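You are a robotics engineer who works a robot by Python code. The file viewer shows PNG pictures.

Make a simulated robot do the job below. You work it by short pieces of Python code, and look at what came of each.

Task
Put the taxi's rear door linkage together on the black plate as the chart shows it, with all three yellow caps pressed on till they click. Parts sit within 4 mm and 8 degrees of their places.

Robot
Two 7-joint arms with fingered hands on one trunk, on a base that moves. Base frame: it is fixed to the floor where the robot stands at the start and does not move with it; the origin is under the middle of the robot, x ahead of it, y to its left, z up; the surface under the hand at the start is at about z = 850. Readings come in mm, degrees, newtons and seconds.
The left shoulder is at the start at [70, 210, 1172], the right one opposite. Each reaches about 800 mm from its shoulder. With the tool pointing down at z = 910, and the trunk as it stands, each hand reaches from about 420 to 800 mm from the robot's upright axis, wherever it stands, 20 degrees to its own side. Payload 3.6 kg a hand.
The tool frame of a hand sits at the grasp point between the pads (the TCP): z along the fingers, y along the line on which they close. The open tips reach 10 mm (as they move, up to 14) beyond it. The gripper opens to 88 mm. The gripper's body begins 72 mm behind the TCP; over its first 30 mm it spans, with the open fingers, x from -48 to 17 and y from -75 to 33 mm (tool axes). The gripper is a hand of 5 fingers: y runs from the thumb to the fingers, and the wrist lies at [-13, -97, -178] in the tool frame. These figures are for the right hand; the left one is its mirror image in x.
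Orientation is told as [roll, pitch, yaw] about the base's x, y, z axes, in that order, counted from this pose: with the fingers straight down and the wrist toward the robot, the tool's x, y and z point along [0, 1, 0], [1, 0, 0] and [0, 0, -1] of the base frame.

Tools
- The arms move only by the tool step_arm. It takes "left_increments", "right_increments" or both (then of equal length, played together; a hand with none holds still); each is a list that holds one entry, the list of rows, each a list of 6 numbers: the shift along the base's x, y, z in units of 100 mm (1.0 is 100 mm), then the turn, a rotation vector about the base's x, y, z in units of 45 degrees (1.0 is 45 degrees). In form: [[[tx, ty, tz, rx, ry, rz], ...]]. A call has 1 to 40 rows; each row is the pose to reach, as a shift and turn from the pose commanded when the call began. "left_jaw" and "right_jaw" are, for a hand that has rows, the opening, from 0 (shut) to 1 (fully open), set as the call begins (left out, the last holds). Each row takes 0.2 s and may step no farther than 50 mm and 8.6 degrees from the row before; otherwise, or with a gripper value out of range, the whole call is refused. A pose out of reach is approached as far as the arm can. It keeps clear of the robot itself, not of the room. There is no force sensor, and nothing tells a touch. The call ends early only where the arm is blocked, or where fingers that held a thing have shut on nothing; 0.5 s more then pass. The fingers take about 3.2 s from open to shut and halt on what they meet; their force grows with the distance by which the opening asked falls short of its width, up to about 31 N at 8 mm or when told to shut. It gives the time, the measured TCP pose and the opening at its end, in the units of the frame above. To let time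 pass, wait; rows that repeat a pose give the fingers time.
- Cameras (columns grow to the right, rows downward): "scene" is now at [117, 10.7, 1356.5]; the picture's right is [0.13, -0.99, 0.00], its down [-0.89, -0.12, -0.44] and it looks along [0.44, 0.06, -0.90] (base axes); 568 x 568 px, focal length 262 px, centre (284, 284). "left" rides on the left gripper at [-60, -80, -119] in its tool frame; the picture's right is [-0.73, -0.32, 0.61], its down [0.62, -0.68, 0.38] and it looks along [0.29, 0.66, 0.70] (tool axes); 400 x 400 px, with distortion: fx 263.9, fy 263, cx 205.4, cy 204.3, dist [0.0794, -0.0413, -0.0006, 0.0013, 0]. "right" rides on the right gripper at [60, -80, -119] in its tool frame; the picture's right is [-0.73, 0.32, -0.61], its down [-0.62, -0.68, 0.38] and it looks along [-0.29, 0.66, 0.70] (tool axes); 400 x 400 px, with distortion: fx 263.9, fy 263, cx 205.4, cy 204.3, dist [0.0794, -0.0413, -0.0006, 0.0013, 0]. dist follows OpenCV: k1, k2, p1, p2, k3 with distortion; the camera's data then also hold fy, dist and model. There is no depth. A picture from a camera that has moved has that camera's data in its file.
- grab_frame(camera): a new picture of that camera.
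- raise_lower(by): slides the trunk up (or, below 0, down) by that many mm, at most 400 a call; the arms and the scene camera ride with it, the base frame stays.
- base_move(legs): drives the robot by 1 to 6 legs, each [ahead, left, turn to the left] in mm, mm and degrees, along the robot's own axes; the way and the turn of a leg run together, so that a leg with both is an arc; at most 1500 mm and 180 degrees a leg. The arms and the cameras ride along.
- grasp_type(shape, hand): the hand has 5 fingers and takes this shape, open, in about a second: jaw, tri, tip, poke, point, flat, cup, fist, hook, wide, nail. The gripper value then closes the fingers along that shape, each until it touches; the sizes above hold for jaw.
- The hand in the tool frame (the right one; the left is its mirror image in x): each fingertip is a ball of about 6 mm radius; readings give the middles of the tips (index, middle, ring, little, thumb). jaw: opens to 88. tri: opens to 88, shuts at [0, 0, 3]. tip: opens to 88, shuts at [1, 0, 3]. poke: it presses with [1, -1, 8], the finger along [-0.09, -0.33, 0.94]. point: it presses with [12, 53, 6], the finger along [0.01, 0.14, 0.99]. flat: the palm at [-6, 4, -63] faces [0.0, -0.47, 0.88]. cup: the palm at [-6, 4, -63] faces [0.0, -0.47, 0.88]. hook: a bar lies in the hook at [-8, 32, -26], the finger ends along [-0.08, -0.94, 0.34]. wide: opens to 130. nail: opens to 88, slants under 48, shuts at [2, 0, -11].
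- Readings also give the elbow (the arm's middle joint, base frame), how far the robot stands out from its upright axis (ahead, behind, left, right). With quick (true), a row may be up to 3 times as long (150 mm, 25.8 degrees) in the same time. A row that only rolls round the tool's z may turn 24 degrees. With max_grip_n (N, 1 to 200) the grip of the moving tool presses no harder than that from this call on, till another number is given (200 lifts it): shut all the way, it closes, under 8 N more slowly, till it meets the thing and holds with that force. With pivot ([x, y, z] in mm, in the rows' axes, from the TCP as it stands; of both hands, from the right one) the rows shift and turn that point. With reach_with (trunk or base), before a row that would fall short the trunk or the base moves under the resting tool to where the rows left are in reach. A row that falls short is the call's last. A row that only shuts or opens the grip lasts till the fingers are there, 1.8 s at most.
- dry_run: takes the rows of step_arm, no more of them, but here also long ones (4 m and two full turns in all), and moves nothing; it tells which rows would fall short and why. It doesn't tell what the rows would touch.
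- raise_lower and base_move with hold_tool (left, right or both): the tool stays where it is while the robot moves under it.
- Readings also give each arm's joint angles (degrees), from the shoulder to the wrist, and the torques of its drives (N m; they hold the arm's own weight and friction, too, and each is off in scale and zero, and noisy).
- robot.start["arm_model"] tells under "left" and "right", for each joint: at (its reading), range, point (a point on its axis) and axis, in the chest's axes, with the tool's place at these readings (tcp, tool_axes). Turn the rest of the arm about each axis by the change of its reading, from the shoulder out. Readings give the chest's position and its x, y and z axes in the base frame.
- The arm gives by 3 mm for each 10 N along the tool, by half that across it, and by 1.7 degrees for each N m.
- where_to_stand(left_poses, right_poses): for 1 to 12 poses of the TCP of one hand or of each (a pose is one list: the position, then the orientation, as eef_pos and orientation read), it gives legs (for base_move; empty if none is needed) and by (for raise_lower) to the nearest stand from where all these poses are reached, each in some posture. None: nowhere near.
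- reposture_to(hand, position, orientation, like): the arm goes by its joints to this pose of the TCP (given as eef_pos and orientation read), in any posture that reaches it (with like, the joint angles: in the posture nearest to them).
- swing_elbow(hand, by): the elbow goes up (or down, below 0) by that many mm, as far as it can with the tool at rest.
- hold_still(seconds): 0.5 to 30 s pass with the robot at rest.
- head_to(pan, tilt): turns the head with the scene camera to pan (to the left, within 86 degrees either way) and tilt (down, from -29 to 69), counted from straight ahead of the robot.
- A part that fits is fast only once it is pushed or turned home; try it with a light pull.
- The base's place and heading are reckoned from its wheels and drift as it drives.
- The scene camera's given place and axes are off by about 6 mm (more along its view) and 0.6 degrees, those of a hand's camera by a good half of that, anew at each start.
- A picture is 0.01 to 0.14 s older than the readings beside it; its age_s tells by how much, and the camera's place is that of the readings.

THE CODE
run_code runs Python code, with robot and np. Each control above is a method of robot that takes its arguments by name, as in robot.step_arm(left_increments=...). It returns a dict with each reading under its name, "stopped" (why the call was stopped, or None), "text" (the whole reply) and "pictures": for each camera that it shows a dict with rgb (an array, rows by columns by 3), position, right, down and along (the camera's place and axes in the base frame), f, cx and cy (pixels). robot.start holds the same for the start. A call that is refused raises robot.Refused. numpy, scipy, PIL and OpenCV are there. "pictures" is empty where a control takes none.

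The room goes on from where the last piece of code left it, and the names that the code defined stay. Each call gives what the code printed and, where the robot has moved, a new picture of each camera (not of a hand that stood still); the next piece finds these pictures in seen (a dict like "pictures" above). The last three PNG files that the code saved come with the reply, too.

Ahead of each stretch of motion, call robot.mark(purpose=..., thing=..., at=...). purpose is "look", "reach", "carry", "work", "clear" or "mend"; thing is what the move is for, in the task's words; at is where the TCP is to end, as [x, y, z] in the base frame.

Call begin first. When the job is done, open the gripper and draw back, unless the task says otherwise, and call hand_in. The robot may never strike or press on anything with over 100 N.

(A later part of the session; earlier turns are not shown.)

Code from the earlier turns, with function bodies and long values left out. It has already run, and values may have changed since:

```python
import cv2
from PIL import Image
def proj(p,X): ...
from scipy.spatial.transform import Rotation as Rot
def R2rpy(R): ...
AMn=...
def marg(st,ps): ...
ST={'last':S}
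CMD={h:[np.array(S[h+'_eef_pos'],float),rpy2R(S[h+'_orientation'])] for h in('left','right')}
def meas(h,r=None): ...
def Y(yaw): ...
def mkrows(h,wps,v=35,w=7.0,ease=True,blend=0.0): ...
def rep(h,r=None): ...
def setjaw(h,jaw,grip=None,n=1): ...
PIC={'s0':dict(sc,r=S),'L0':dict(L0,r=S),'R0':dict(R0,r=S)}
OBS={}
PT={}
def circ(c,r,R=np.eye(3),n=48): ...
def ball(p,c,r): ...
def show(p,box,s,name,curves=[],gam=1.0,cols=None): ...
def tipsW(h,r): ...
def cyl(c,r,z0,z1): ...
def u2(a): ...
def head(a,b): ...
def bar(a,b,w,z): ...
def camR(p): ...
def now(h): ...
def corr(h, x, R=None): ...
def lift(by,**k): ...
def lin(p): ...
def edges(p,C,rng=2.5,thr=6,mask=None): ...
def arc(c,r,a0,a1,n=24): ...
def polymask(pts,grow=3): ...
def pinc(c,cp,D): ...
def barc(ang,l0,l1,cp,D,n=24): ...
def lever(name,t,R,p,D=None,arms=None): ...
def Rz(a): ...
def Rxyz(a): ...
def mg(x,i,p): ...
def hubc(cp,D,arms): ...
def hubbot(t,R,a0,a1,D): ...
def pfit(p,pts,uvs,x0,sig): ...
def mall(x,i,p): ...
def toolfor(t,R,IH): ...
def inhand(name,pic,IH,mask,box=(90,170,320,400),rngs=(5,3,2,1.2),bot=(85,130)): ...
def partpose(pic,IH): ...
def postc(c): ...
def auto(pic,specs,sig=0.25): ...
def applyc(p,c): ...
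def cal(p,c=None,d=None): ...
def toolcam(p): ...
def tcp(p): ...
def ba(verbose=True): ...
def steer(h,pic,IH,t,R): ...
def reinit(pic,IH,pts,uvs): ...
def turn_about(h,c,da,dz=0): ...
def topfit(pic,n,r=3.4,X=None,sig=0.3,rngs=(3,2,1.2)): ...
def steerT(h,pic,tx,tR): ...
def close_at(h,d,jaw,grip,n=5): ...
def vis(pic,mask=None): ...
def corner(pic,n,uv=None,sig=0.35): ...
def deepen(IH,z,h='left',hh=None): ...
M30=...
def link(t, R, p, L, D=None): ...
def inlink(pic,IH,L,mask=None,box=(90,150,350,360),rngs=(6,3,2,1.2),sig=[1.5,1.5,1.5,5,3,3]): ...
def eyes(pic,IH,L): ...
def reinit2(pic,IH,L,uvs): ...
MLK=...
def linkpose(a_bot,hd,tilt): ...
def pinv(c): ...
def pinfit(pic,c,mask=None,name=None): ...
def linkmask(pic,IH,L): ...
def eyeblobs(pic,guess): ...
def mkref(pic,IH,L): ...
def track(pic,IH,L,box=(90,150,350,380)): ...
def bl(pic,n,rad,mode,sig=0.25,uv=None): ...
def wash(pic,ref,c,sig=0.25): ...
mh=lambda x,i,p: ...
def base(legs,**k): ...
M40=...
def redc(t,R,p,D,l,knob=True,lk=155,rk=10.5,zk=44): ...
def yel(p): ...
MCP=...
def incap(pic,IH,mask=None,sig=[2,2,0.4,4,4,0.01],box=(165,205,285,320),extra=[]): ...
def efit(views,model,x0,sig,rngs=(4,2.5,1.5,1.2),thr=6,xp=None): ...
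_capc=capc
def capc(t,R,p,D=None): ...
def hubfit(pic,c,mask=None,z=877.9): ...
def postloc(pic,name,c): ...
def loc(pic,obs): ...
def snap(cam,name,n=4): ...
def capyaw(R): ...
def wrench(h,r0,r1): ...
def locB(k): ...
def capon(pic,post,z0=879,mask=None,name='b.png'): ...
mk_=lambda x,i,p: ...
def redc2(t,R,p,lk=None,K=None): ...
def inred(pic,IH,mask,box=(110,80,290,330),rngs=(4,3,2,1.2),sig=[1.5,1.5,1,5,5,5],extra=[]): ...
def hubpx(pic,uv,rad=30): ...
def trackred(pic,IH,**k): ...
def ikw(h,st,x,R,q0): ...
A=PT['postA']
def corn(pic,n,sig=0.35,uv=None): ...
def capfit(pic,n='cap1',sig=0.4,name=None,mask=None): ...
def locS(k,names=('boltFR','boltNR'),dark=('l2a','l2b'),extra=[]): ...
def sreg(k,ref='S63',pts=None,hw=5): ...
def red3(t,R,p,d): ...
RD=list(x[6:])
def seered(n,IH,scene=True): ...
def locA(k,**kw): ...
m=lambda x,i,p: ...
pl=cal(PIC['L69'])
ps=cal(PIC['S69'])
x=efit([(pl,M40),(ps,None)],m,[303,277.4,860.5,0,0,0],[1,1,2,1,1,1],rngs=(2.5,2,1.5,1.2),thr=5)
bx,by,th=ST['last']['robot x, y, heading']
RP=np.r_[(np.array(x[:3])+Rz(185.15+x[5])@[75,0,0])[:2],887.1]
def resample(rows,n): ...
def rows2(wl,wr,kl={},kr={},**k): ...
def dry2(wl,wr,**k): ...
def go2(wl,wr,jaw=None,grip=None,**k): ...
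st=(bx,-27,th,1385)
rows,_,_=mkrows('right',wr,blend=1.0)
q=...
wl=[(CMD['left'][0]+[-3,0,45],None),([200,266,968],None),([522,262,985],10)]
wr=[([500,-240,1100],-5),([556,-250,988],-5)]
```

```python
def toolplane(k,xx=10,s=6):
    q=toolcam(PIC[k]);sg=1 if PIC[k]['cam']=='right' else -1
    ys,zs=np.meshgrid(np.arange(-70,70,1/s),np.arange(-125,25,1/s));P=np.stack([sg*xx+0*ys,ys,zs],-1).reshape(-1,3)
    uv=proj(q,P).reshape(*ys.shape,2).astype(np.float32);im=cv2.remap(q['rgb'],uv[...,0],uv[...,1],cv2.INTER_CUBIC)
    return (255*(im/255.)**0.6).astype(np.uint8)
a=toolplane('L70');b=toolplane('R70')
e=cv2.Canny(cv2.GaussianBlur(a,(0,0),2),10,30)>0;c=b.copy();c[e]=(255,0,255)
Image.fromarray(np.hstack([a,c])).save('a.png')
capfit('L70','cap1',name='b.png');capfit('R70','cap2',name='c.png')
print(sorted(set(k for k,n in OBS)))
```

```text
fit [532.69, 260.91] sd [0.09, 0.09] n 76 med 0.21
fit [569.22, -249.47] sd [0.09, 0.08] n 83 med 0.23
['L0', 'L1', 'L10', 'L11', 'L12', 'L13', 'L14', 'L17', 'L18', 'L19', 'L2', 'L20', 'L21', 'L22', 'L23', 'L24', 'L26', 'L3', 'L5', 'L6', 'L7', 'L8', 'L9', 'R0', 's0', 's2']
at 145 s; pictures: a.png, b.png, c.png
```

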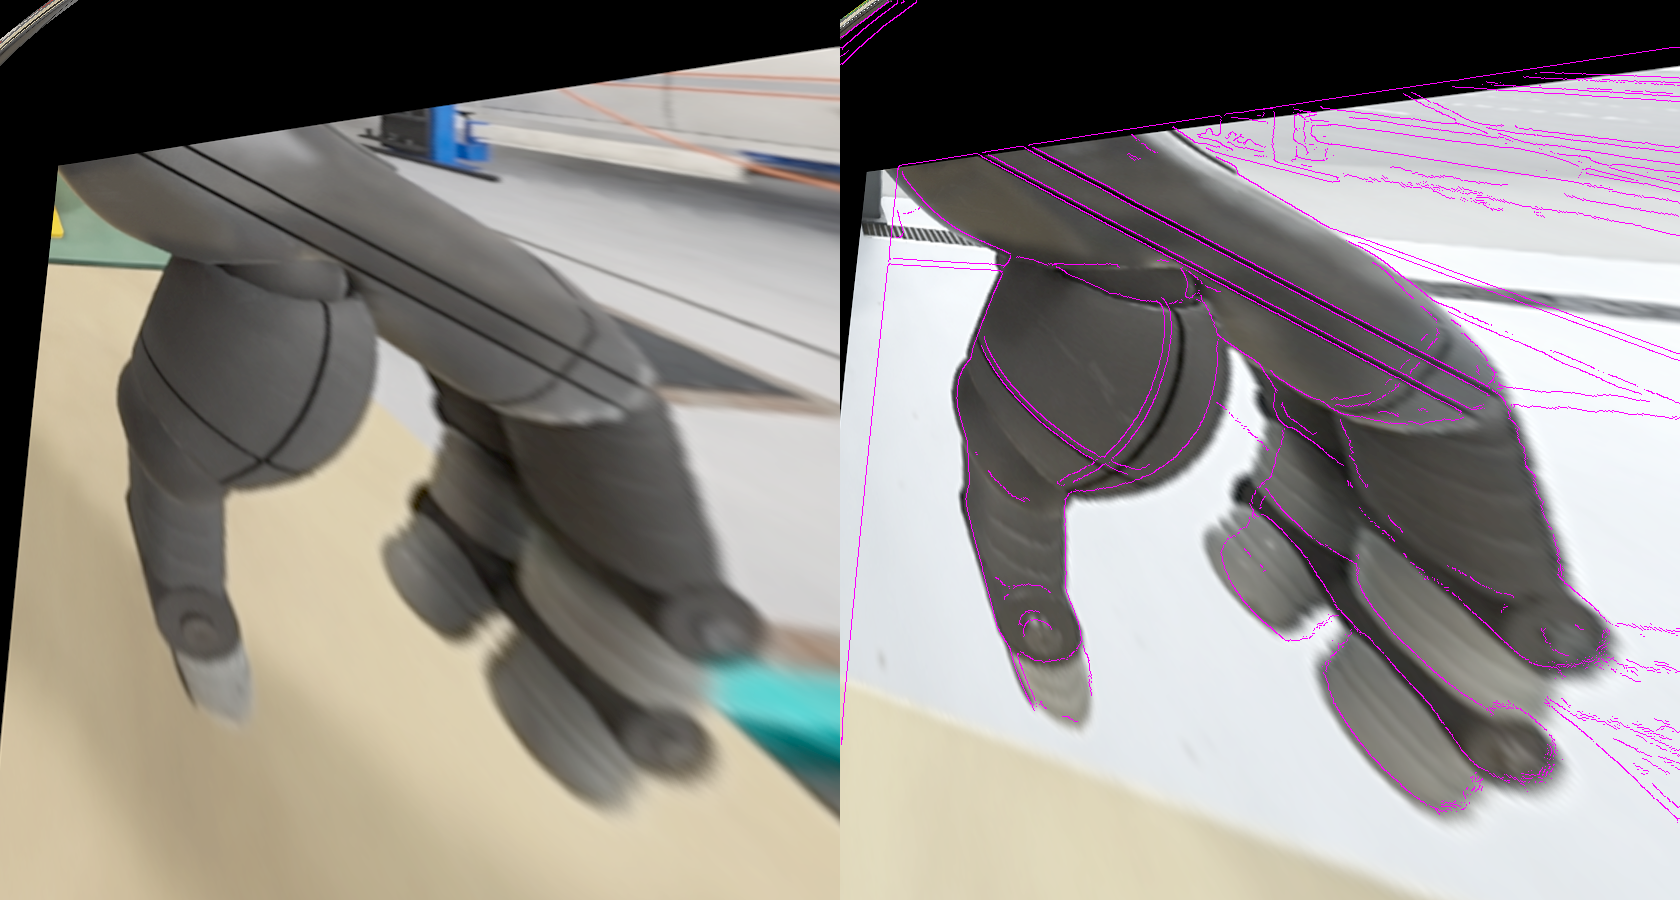

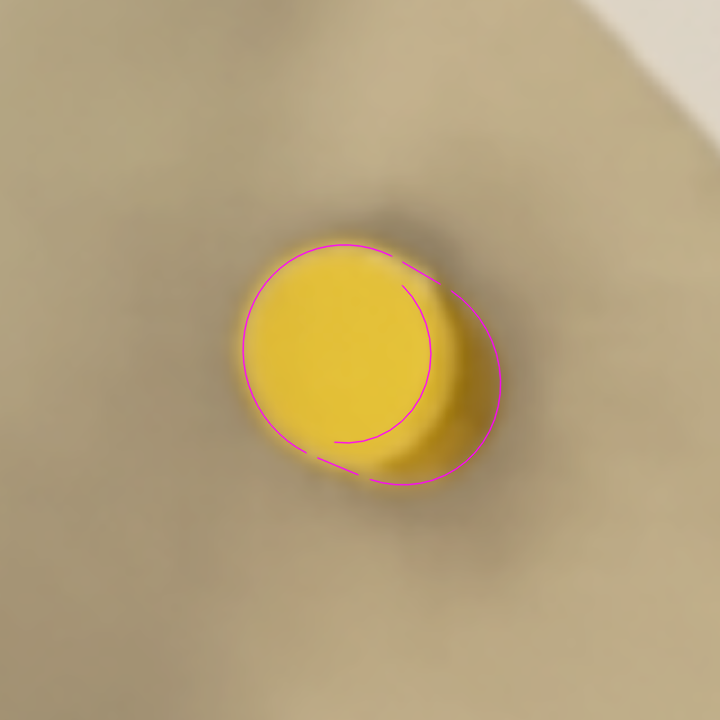

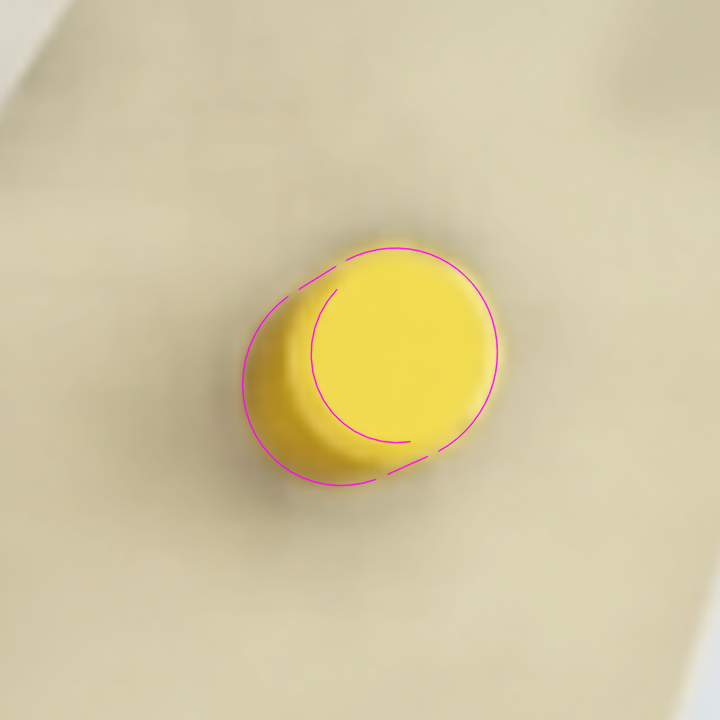

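```python
lift(-70);rep('right')
def mirmask(M):
    ql=toolcam(PIC['L70']);qr=toolcam(PIC['R70']);vv,uu=np.mgrid[:400,:400]
    xn=(uu-qr['cx'])/qr['f'];yn=(vv-qr['cy'])/qr['f'];d=xn[...,None]*qr['right']+yn[...,None]*qr['down']+qr['along']
    out=np.zeros((400,400),bool)
    P=(qr['position']+d*140).reshape(-1,3)*[-1,1,1];uv=np.clip(np.round(proj(ql,P)).astype(int),0,399)
    return M[uv[:,1],uv[:,0]].reshape(400,400)
M40R,MCPR,M30R,MLKR=[mirmask(M) for M in(M40,MCP,M30,MLK)]
def capxy(pic,n,mask,name):
    p=cal(PIC[pic]);m=lambda x,i,p:_capc(np.r_[x[:2],850.4],np.eye(3),p)
    x=efit([(p,mask)],m,PT[n][:2],[4,4],rngs=(5,3,2,1.2));u,v=proj(p,np.r_[x,857])[0]
    xs,Rs=tcp(PIC[pic]);print(n,'tcp',xs,'cap in tool',(Rs.T@(np.r_[x,850.4]-xs)).round(2).tolist())
    if name: show(p,(int(u)-70,int(v)-70,int(u)+70,int(v)+70),6,name,m(x,0,p),0.7)
    return x
snap('left','L71');snap('right','R71')
c1=capxy('L71','cap1',M40,'a.png');c2_=capxy('R71','cap2',M40R,'b.png')
```

```text
t 146.4 stopped None | left [521.1 261.8 920.1] [ 0.  -0.3  9.7] cmd [521.1 261.7 916.3] [ 0.  0. 10.] w 40.9
   q [ 47.4  40.5 -58.4  71.8  33.9 -52.4  46. ] tq [8.74, 4.4, 4.13, 2.77, -0.28, 0.45, -0.06] elb [ 150.5  358.1 1156. ] chest [-115.8  -29.2 1314.6]
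t 146.4 stopped None | right [ 556.3 -249.6  920.9] [-0.1 -0.1 -4.8] cmd [ 555.1 -250.3  919.3] [ 0.  0. -5.] w 40.7
   q [  82.8   24.7 -124.6   58.  -117.3   29.8 -112.2] tq [15.65, -0.37, 4.1, -1.56, -0.24, -0.13, -0.02] elb [ 231.4 -353.7 1261.5] chest [-115.8  -29.2 1314.6]
fit [532.72, 260.38] sd [0.09, 0.08] n 68 med 0.19
cap1 tcp [519.  261.9 917.9] cap in tool [-3.83, 13.12, 67.54]
fit [569.1, -248.69] sd [0.08, 0.08] n 72 med 0.22
cap2 tcp [ 556.9 -250.4  919.4] cap in tool [2.66, 12.02, 69.06]
at 146 s; pictures: scene, right, left, a.png, b.png
```

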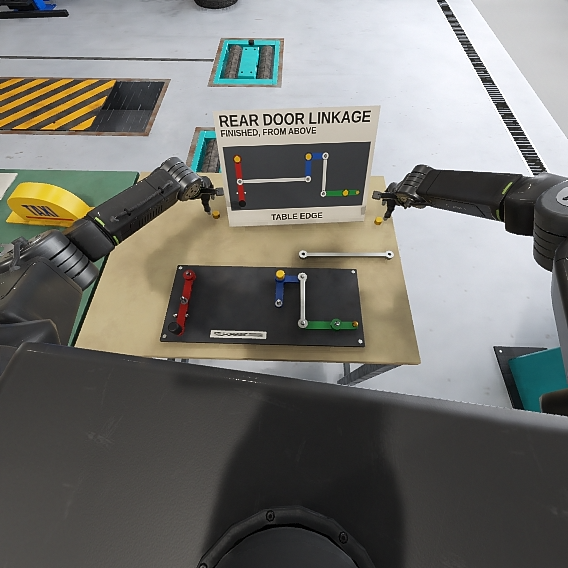

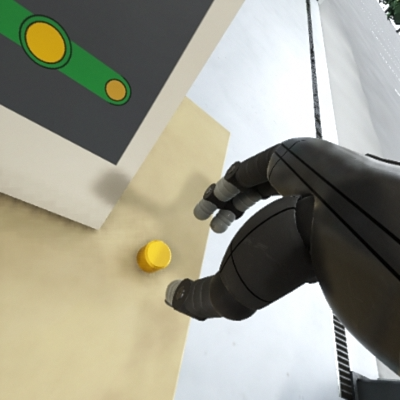

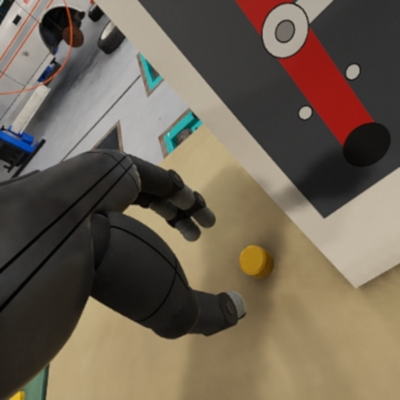

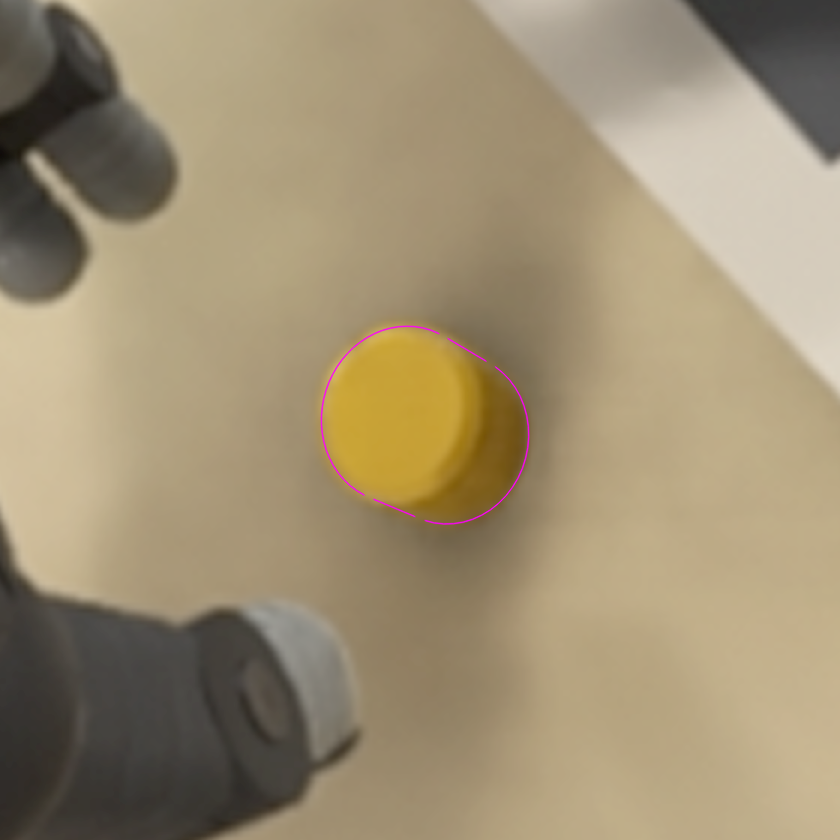

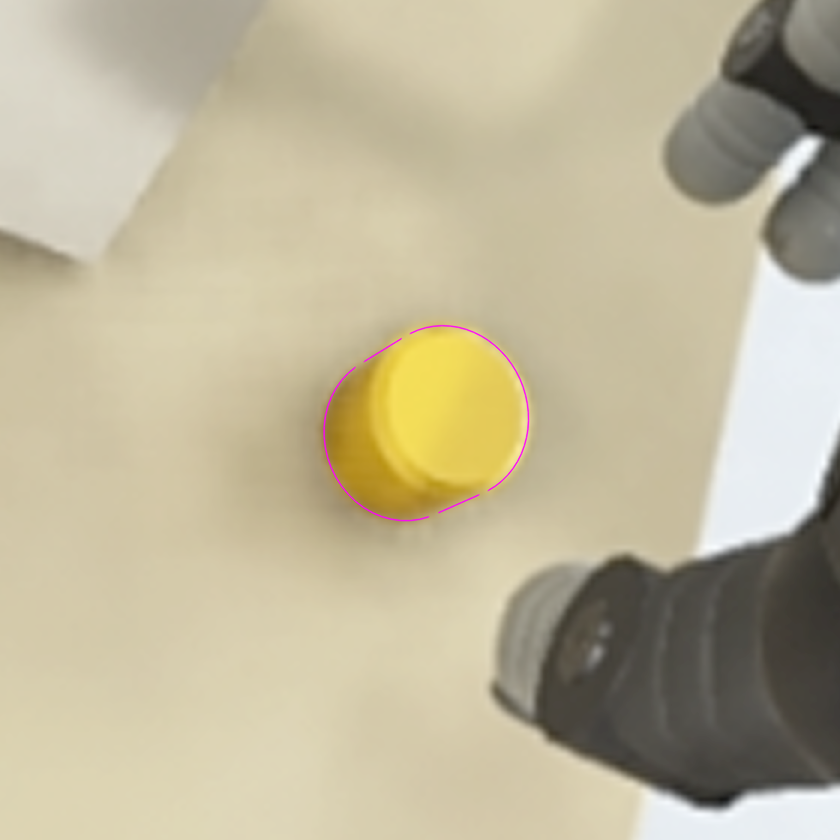

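```python
tl=steerT('left','L71',np.r_[c1,865.5]-0.6*u2(10),10);tr=steerT('right','R71',np.r_[c2_,865.5]-0.6*u2(-5),-5)
wl=[(tl[0]+[0,0,20],tl[1]),tl];wr=[(tr[0]+[0,0,20],tr[1]),tr]
dry2(wl,wr,v=14,blend=0.7)
```

```text
7 every row is in reach
left fingertips at the last pose, as now bent (base frame): [[562.0, 258.0, 864.0], [558.0, 272.0, 863.0], [524.0, 280.0, 913.0], [523.0, 290.0, 919.0], [506.0, 255.0, 865.0]]
right fingertips at the last pose, as now bent (base frame): [[595.0, -245.0, 863.0], [594.0, -259.0, 863.0], [560.0, -270.0, 912.0], [558.0, -280.0, 918.0], [541.0, -247.0, 864.0]]
at 146 s; pictures: scene
```

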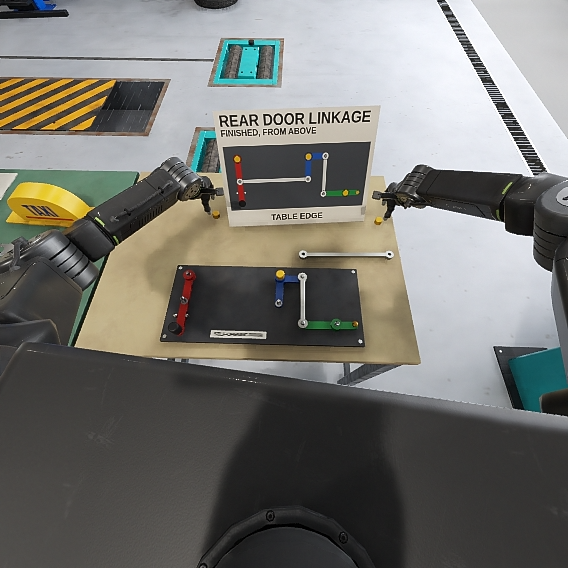

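```python
go2(wl,wr,jaw=(33,33),v=14,blend=0.7)
snap('left','L72');snap('right','R72')
c1=capxy('L72','cap1',M30,'a.png');c2_=capxy('R72','cap2',M30R,'b.png')
```

```text
t 149.1 stopped None | left [534.2 260.9 866.7] [-0.1 -0.1 10.2] cmd [534.3 260.  863.9] [ 0.   0.2 10.3] w 31.9
   q [ 46.8  33.  -58.9  56.8  32.5 -43.8  43.1] tq [9.54, 4.34, 3.57, 3.21, -0.25, 0.39, 0.02] elb [ 161.2  322.5 1139. ] chest [-115.5  -29.2 1314.6]
t 149.1 stopped None | right [ 566.1 -250.1  867.4] [ 0.   0.1 -5.2] cmd [ 566.7 -248.5  865.4] [-0.1  0.  -5.1] w 32.8
   q [  72.6   16.5 -122.5   38.3 -107.6   24.1 -124.5] tq [16.63, 0.03, 2.86, -1.51, -0.32, -0.06, 0.04] elb [ 230.5 -308.7 1206.8] chest [-115.5  -29.2 1314.6]
fit [532.25, 262.2] sd [0.1, 0.08] n 49 med 0.26
cap1 tcp [531.9 262.2 866.2] cap in tool [-0.01, 0.28, 15.82]
fit [567.83, -249.39] sd [0.1, 0.07] n 49 med 0.20
cap2 tcp [ 566.4 -250.3  865.4] cap in tool [1.02, 1.39, 15.03]
at 149 s; pictures: scene, right, left, a.png, b.png
```

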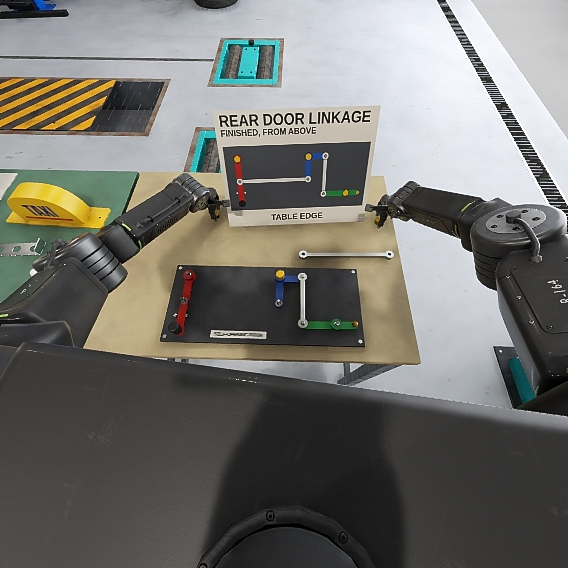

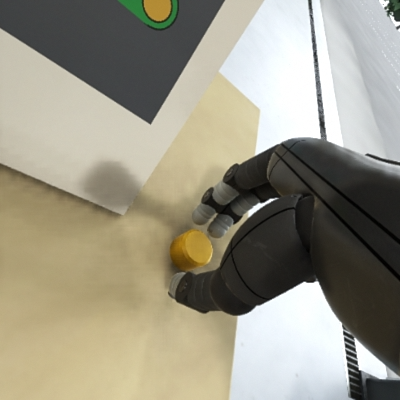

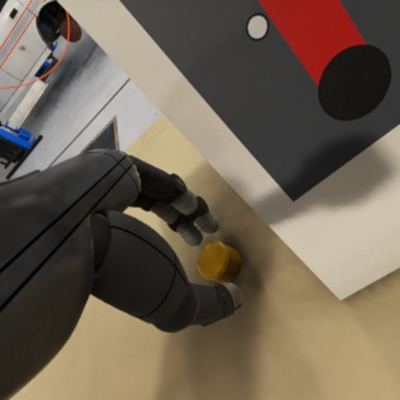

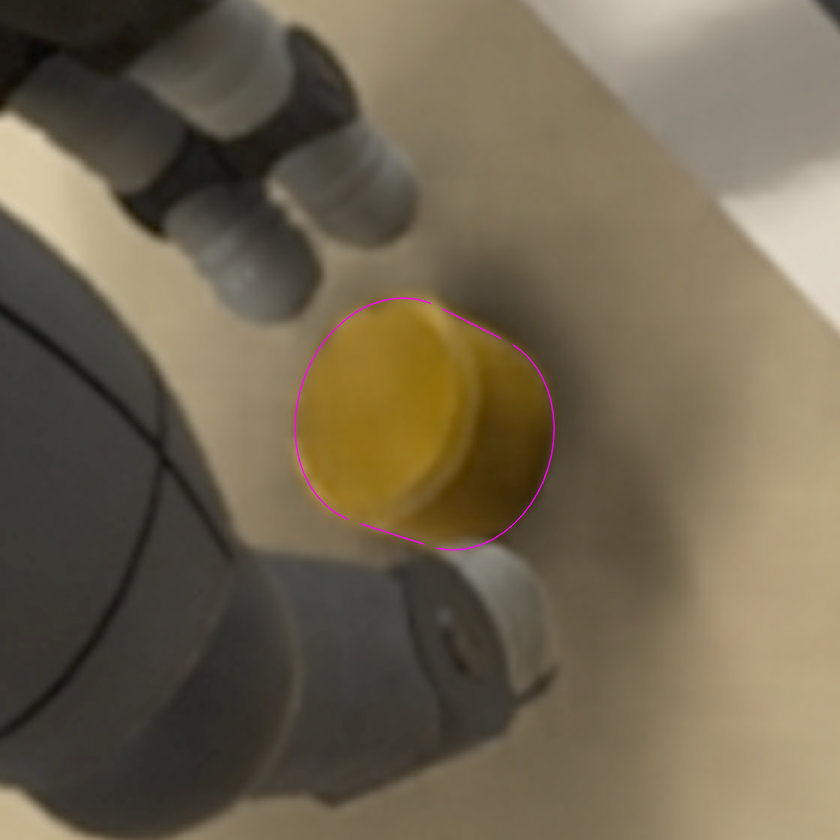

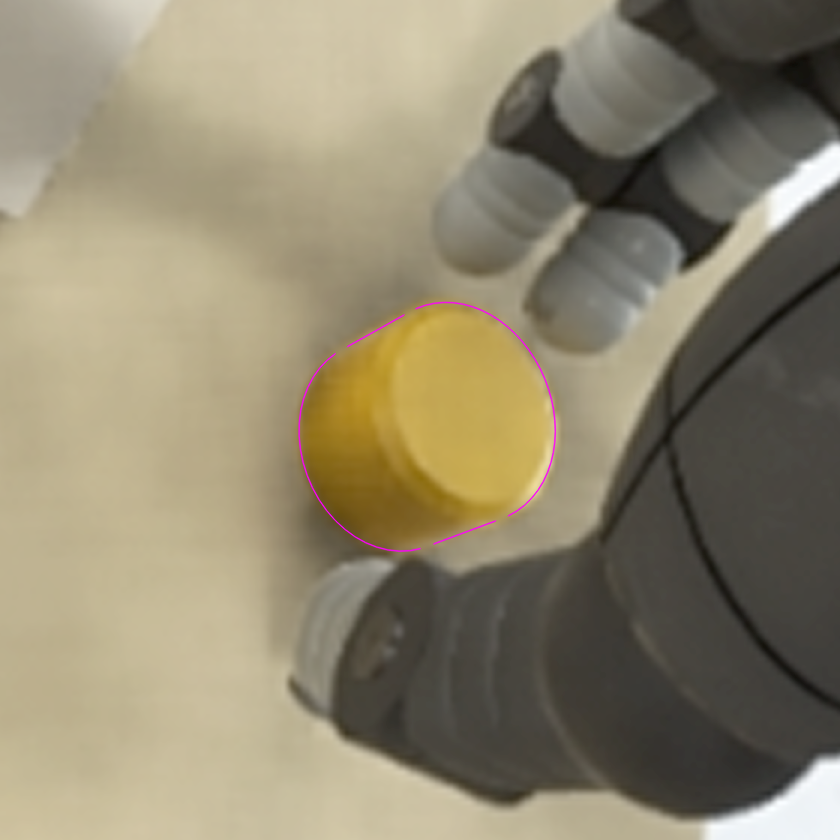

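```python
def close2(dl,dr,grip,n=8,jaw=0):
    kw={}
    for h,d in(('left',dl),('right',dr)):
        kw[h+'_increments']=[[[float(a) for a in np.r_[np.array(d)/100,0,0,0]]]*n];kw[h+'_jaw']=jaw/88
    r=robot.step_arm(max_grip_n=grip,**kw);ST['last']=r
    for h,d in(('left',dl),('right',dr)): CMD[h][0]=CMD[h][0]+np.array(d);rep(h);print(r[h+'_fingertips'])
close2([-0.3,0,-4.8],[0.8,0.9,-4.4],15)
snap('left','L73');snap('right','R73')
I0=[np.array([0,0.6,10.7]),np.array([[0,1,0],[1,0,0],[0,0,-1.]])]
def incap2(pic,IH,mask,name,sig=[2,2,0.3,3,3,.01],extra=[],hw=62):
    q=toolcam(PIC[pic]);m=lambda x,i,p:capc(x[:3],IH[1]@Rxyz(x[3:]),p)
    x=efit([(q,mask)],m,np.r_[IH[0],0,0,0],sig,rngs=(4,2.5,1.5,1.2));xs,Rs=tcp(PIC[pic]);u,v=proj(q,[0,0,8])[0].astype(int)
    show(q,(u-hw,v-hw,u+hw,v+hw),7,name,m(x,0,q)+[(c-xs)@Rs for c in extra],0.7)
    o=[x[:3],IH[1]@Rxyz(x[3:])];print(pic,'tcp',xs,'cap',xs+Rs@o[0],'axis',(Rs@o[1][:,2]*57.3)[:2]);return o
IL=incap2('L73',I0,MCP,'a.png');IR=incap2('R73',I0,MCPR,'b.png')
```

```text
t 151.2 stopped None | left [534.  259.8 862.1] [-0.1  0.  10.2] cmd [534.  260.  859.1] [ 0.   0.2 10.3] w 13.2
   q [ 46.4  32.6 -59.   56.   32.2 -43.   43.2] tq [9.42, 4.24, 3.65, 3.12, -0.27, 0.39, -0.01] elb [ 163.2  321.6 1136.1] chest [-115.5  -29.2 1314.6]
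[[-6.7, 10.0, 3.7], [7.8, 12.3, 3.3], [20.3, -5.8, -52.3], [30.9, -5.6, -57.4], [-0.9, -14.0, 1.6]]
t 151.2 stopped None | right [ 567.5 -249.   861.6] [ 0.1  0.1 -5.2] cmd [ 567.5 -247.6  861. ] [-0.1  0.  -5.1] w 14.8
   q [  71.8   15.8 -122.2   36.8 -106.9   23.7 -125.4] tq [16.24, 0.5, 2.84, -1.74, -0.26, -0.12, 0.02] elb [ 227.3 -305.9 1203.4] chest [-115.5  -29.2 1314.6]
[[7.8, 12.8, 3.3], [-7.0, 12.3, 3.1], [-20.7, -6.0, -53.2], [-29.9, -6.4, -57.2], [0.8, -13.3, 2.0]]
fit [1.2, 1.05, 10.52, 3.51, -5.7, 0.0] sd [0.19, 0.31, 0.29, 0.79, 1.08, 0.01] n 44 med 0.16
L73 tcp [530.8 258.3 860.8] cap [531.6 259.6 850.3] axis [-5.  -4.4]
fit [0.19, 0.83, 10.48, -2.14, 2.27, 0.0] sd [0.16, 0.28, 0.28, 0.74, 1.13, 0.01] n 51 med 0.23
R73 tcp [ 567.  -249.4  861.6] cap [ 567.8 -249.2  851.1] axis [2.5 1.8]
at 151 s; pictures: scene, right, left, a.png, b.png
```

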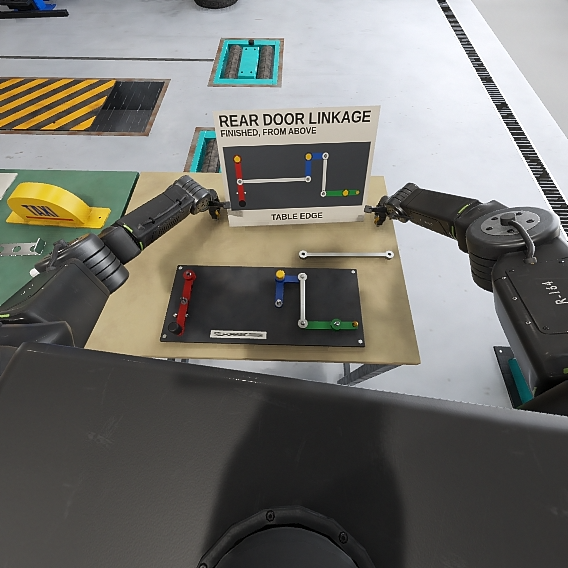

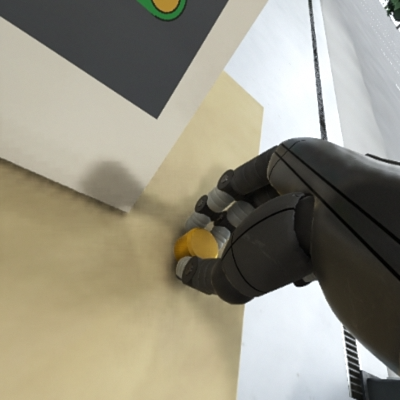

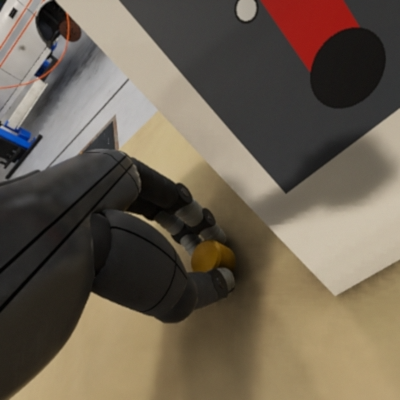

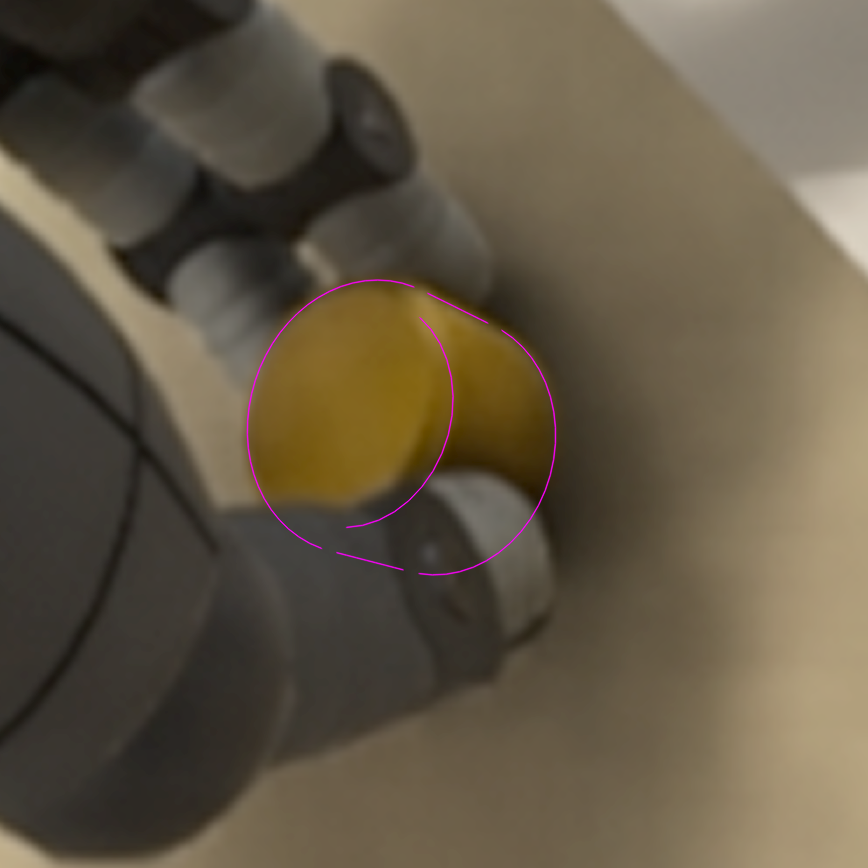

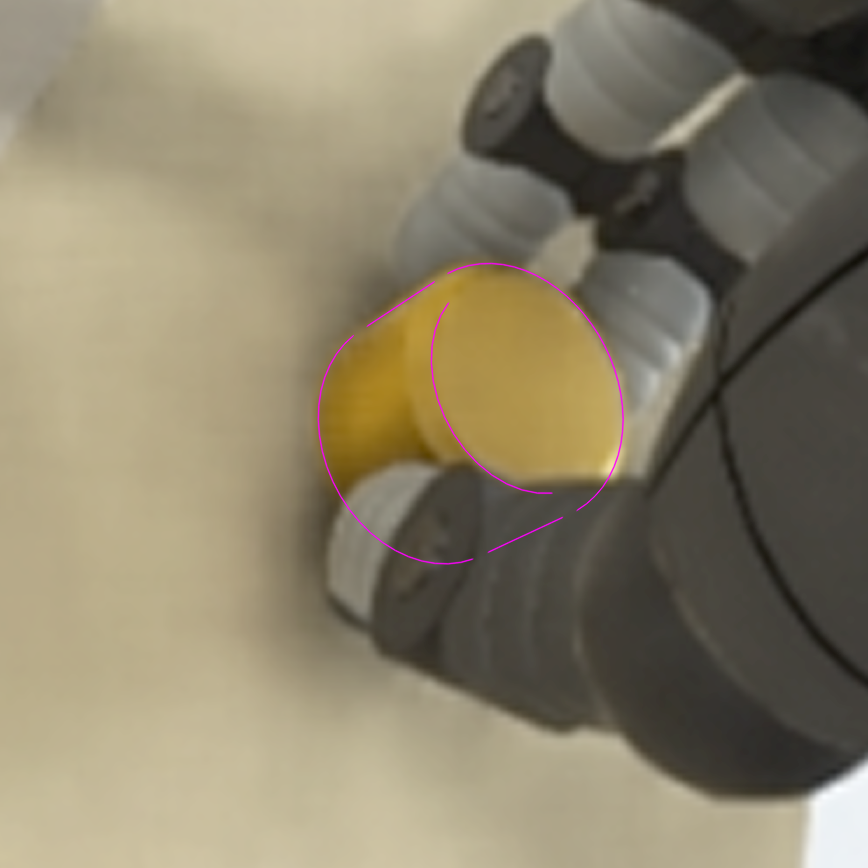

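```python
C_=PT['postC']
for cz in(1315,1350,1385,1400):
    st=(bx,-28,th,cz)
    print(cz,'Lpick',[int(marg(st,('left',415.4,-26.3,861,yw))) for yw in(-20,-10,6)],'Lplace',[int(marg(st,('left',228.7,270.2,z,yw))) for z in(880,905) for yw in(-20,-10,6)],'Rpick',[int(marg(st,('right',443,-275,861,yw))) for yw in(6,20,30)],'Rplace',[int(marg(st,('right',251.5,23.4,z,yw))) for z in(880,905) for yw in(6,20,30)])
for cz in(1315,1385):
  for yw in(20,50,75):
    q=np.array(ST['last']['right_joint angles']);st=(bx,-28,th,cz);mm=[]
    for s in np.linspace(0,1,14):
        q,e,mg_,P=ikw('right',st,np.array([567,-249,930])*(1-s)+s*np.r_[C_[:2],915],Y(-5+s*(yw+5)),q);mm.append(mg_ if e<1 else -1)
    print(cz,yw,q,round(min(mm),1),P[3]+[bx,-28,cz])
```

```text
1315 Lpick [20, 17, 12] Lplace [23, 20, 18, 18, 16, 14] Rpick [25, 30, 31] Rplace [11, 13, 13, 7, 8, 8]
1350 Lpick [27, 24, 18] Lplace [29, 27, 24, 24, 22, 20] Rpick [32, 35, 36] Rplace [13, 16, 17, 11, 14, 15]
1385 Lpick [25, 23, 18] Lplace [36, 34, 32, 31, 29, 26] Rpick [38, 42, 42] Rplace [18, 22, 24, 15, 18, 19]
1400 Lpick [25, 22, 17] Lplace [39, 37, 35, 34, 32, 29] Rpick [42, 45, 45] Rplace [18, 23, 26, 17, 20, 22]
1315 20 [  59.1   46.9 -112.7  134.9 -161.    71.9  -91.7] -1 [ 143.6 -445.6 1187.6]
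1315 50 [  41.4   56.   -88.5  130.2 -158.5   47.6 -142. ] 5.5 [  82.6 -478.  1168.4]
1315 75 [  77.4   50.4 -124.8  124.1 -140.2   24.4 -158.6] 13.4 [ 157.4 -461.5 1252.1]
1385 20 [  50.6   43.7 -112.4  123.7 -161.    65.9  -89.9] -1 [ 131.3 -432.3 1223.6]
1385 50 [  25.2   50.6  -78.2  117.8 -161.    41.  -150.6] -1 [  50.2 -459.1 1191.3]
1385 75 [  65.3   46.2 -121.8  112.1 -147.5   19.2 -157.9] 14.1 [ 155.2 -444.4 1274.9]
at 151 s; pictures: none, as the robot has not moved
```

```python
def sweep(h,st,x,R,n=60,seed=0):
    rng=np.random.default_rng(seed);m=AMn[h];out={}
    for i in range(n):
        q0=rng.uniform(m['rng'][:,0]*0.9,m['rng'][:,1]*0.9);q0[2]=-abs(q0[2]);q0[1]=rng.uniform(0,90);q0[3]=rng.uniform(50,120)
        q,e,mg_,P=ikw(h,st,x,R,q0)
        if e<1:
            key=(int(np.round((q[4]+q[6]-100)/360)),int(np.sign(q[5])))
            if key not in out or mg_>out[key][0]: out[key]=(round(float(mg_),1),q.round().tolist(),(P[3]+[st[0],st[1],st[3]]).round().tolist())
    return out
for cz in(1315,1385):
    st=(bx,-28,th,cz)
    for x_,yw in [((210,-128,900),40),((210,-128,900),75),((443,-275,865),20),((251.5,23.4,890),20),((251.5,23.4,890),35)]:
        print(cz,x_,yw)
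        for k,v in sorted(sweep('right',st,x_,Y(yw),36).items()): print('    ',k,v)
```

```text
1315 (210, -128, 900) 40
     (0, -1) (14.6, [14.0, 50.0, -61.0, 129.0, 16.0, -57.0, 32.0], [17.0, -458.0, 1106.0])
1315 (210, -128, 900) 75
     (-1, 1) (13.9, [75.0, 50.0, -124.0, 122.0, -142.0, 23.0, -158.0], [158.0, -458.0, 1242.0])
     (0, -1) (22.2, [65.0, 53.0, -112.0, 122.0, 46.0, -28.0, 9.0], [134.0, -469.0, 1217.0])
     (0, 1) (20.6, [7.0, 44.0, -43.0, 122.0, -127.0, 60.0, 151.0], [3.0, -437.0, 1083.0])
1315 (443, -275, 865) 20
     (-1, 1) (30.6, [64.0, 47.0, -103.0, 80.0, -133.0, 24.0, -138.0], [157.0, -444.0, 1209.0])
     (0, -1) (52.2, [59.0, 47.0, -95.0, 80.0, 48.0, -27.0, 36.0], [148.0, -446.0, 1195.0])
     (0, 1) (10.8, [17.0, 17.0, -8.0, 80.0, -150.0, 60.0, 161.0], [67.0, -326.0, 1042.0])
1315 (251.5, 23.4, 890) 20
     (-1, 1) (5.1, [77.0, 6.0, -128.0, 109.0, -159.0, 69.0, -67.0], [247.0, -247.0, 1227.0])
     (0, -1) (9.9, [-8.0, -6.0, -40.0, 109.0, -19.0, -71.0, 16.0], [-66.0, -191.0, 1011.0])
1315 (251.5, 23.4, 890) 35
     (0, -1) (20.0, [69.0, 15.0, -118.0, 110.0, 16.0, -61.0, 89.0], [229.0, -297.0, 1192.0])
1385 (210, -128, 900) 40
     (0, -1) (27.6, [40.0, 49.0, -100.0, 116.0, 1.0, -44.0, 62.0], [93.0, -451.0, 1210.0])
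     (0, 1) (3.0, [-23.0, 6.0, -13.0, 116.0, -161.0, 60.0, 149.0], [-139.0, -266.0, 1092.0])
1385 (210, -128, 900) 75
     (-1, 1) (14.3, [63.0, 45.0, -121.0, 109.0, -149.0, 18.0, -158.0], [154.0, -440.0, 1266.0])
     (0, -1) (34.7, [19.0, 47.0, -66.0, 109.0, 53.0, -41.0, -26.0], [40.0, -446.0, 1173.0])
     (0, 1) (28.3, [4.0, 39.0, -44.0, 109.0, -128.0, 53.0, 142.0], [-11.0, -416.0, 1135.0])
1385 (443, -275, 865) 20
     (-1, 1) (30.2, [56.0, 39.0, -102.0, 65.0, -134.0, 15.0, -140.0], [163.0, -410.0, 1237.0])
     (0, -1) (60.3, [48.0, 39.0, -87.0, 65.0, 50.0, -20.0, 26.0], [144.0, -411.0, 1215.0])
     (0, 1) (15.4, [19.0, 17.0, -13.0, 65.0, -146.0, 46.0, 157.0], [75.0, -322.0, 1115.0])
1385 (251.5, 23.4, 890) 20
     (0, -1) (20.8, [-4.0, 1.0, -45.0, 97.0, -18.0, -60.0, 27.0], [-46.0, -222.0, 1077.0])
1385 (251.5, 23.4, 890) 35
     (0, -1) (26.4, [57.0, 15.0, -117.0, 97.0, 8.0, -55.0, 86.0], [200.0, -293.0, 1209.0])
at 151 s; pictures: none, as the robot has not moved
```

```python
robot.mark(purpose='carry',thing='yellow caps',at=[303,277,889])
lift(70);rep('right');print(ST['last']['left_fingertips'],ST['last']['right_fingertips'])
snap('left','L74');snap('right','R74')
wl_=ST['last']['left_gripper_width'];wr_=ST['last']['right_gripper_width']
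IL=incap2('L74',I0,MCP,'a.png');IR=incap2('R74',I0,MCPR,'b.png')
```

```text
t 152.7 stopped None | left [532.9 261.  930.6] [-0.1  0.  10.2] cmd [534.8 259.9 928.2] [ 0.   0.2 10.3] w 13.4
   q [ 46.7  32.6 -59.7  55.8  32.5 -42.7  43.5] tq [9.77, 4.62, 3.63, 3.5, -0.26, 0.33, 0.05] elb [ 160.   320.4 1208.3] chest [-114.7  -29.3 1383.7]
t 152.7 stopped None | right [ 568.  -249.   930.7] [ 0.1  0.1 -5.2] cmd [ 568.3 -247.7  930.1] [-0.1  0.  -5.1] w 14.8
   q [  71.6   15.6 -122.5   36.3 -106.2   23.5 -125.9] tq [16.61, 0.97, 2.71, -1.46, -0.33, -0.07, 0.05] elb [ 228.1 -302.4 1273. ] chest [-114.7  -29.3 1383.7]
[[-6.7, 10.0, 3.7], [8.1, 12.9, 2.7], [20.8, -3.7, -55.1], [31.1, -5.2, -59.2], [0.5, -14.6, 1.5]] [[7.8, 12.8, 3.3], [-7.0, 12.3, 3.1], [-20.8, -3.9, -54.4], [-31.2, -4.7, -59.4], [0.8, -13.3, 2.0]]
fit [1.25, 0.24, 10.59, -0.47, 3.84, -0.0] sd [0.19, 0.27, 0.28, 0.67, 0.96, 0.01] n 51 med 0.21
L74 tcp [531.5 260.  930.1] cap [531.6 261.3 919.5] axis [3.7 1.2]
fit [-0.05, 0.58, 10.6, -2.71, 3.47, 0.0] sd [0.16, 0.27, 0.28, 0.64, 0.91, 0.01] n 53 med 0.19
R74 tcp [ 567.1 -248.5  931.6] cap [ 567.7 -248.6  921. ] axis [3.7 2.2]
at 153 s; pictures: scene, right, left, a.png, b.png
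```

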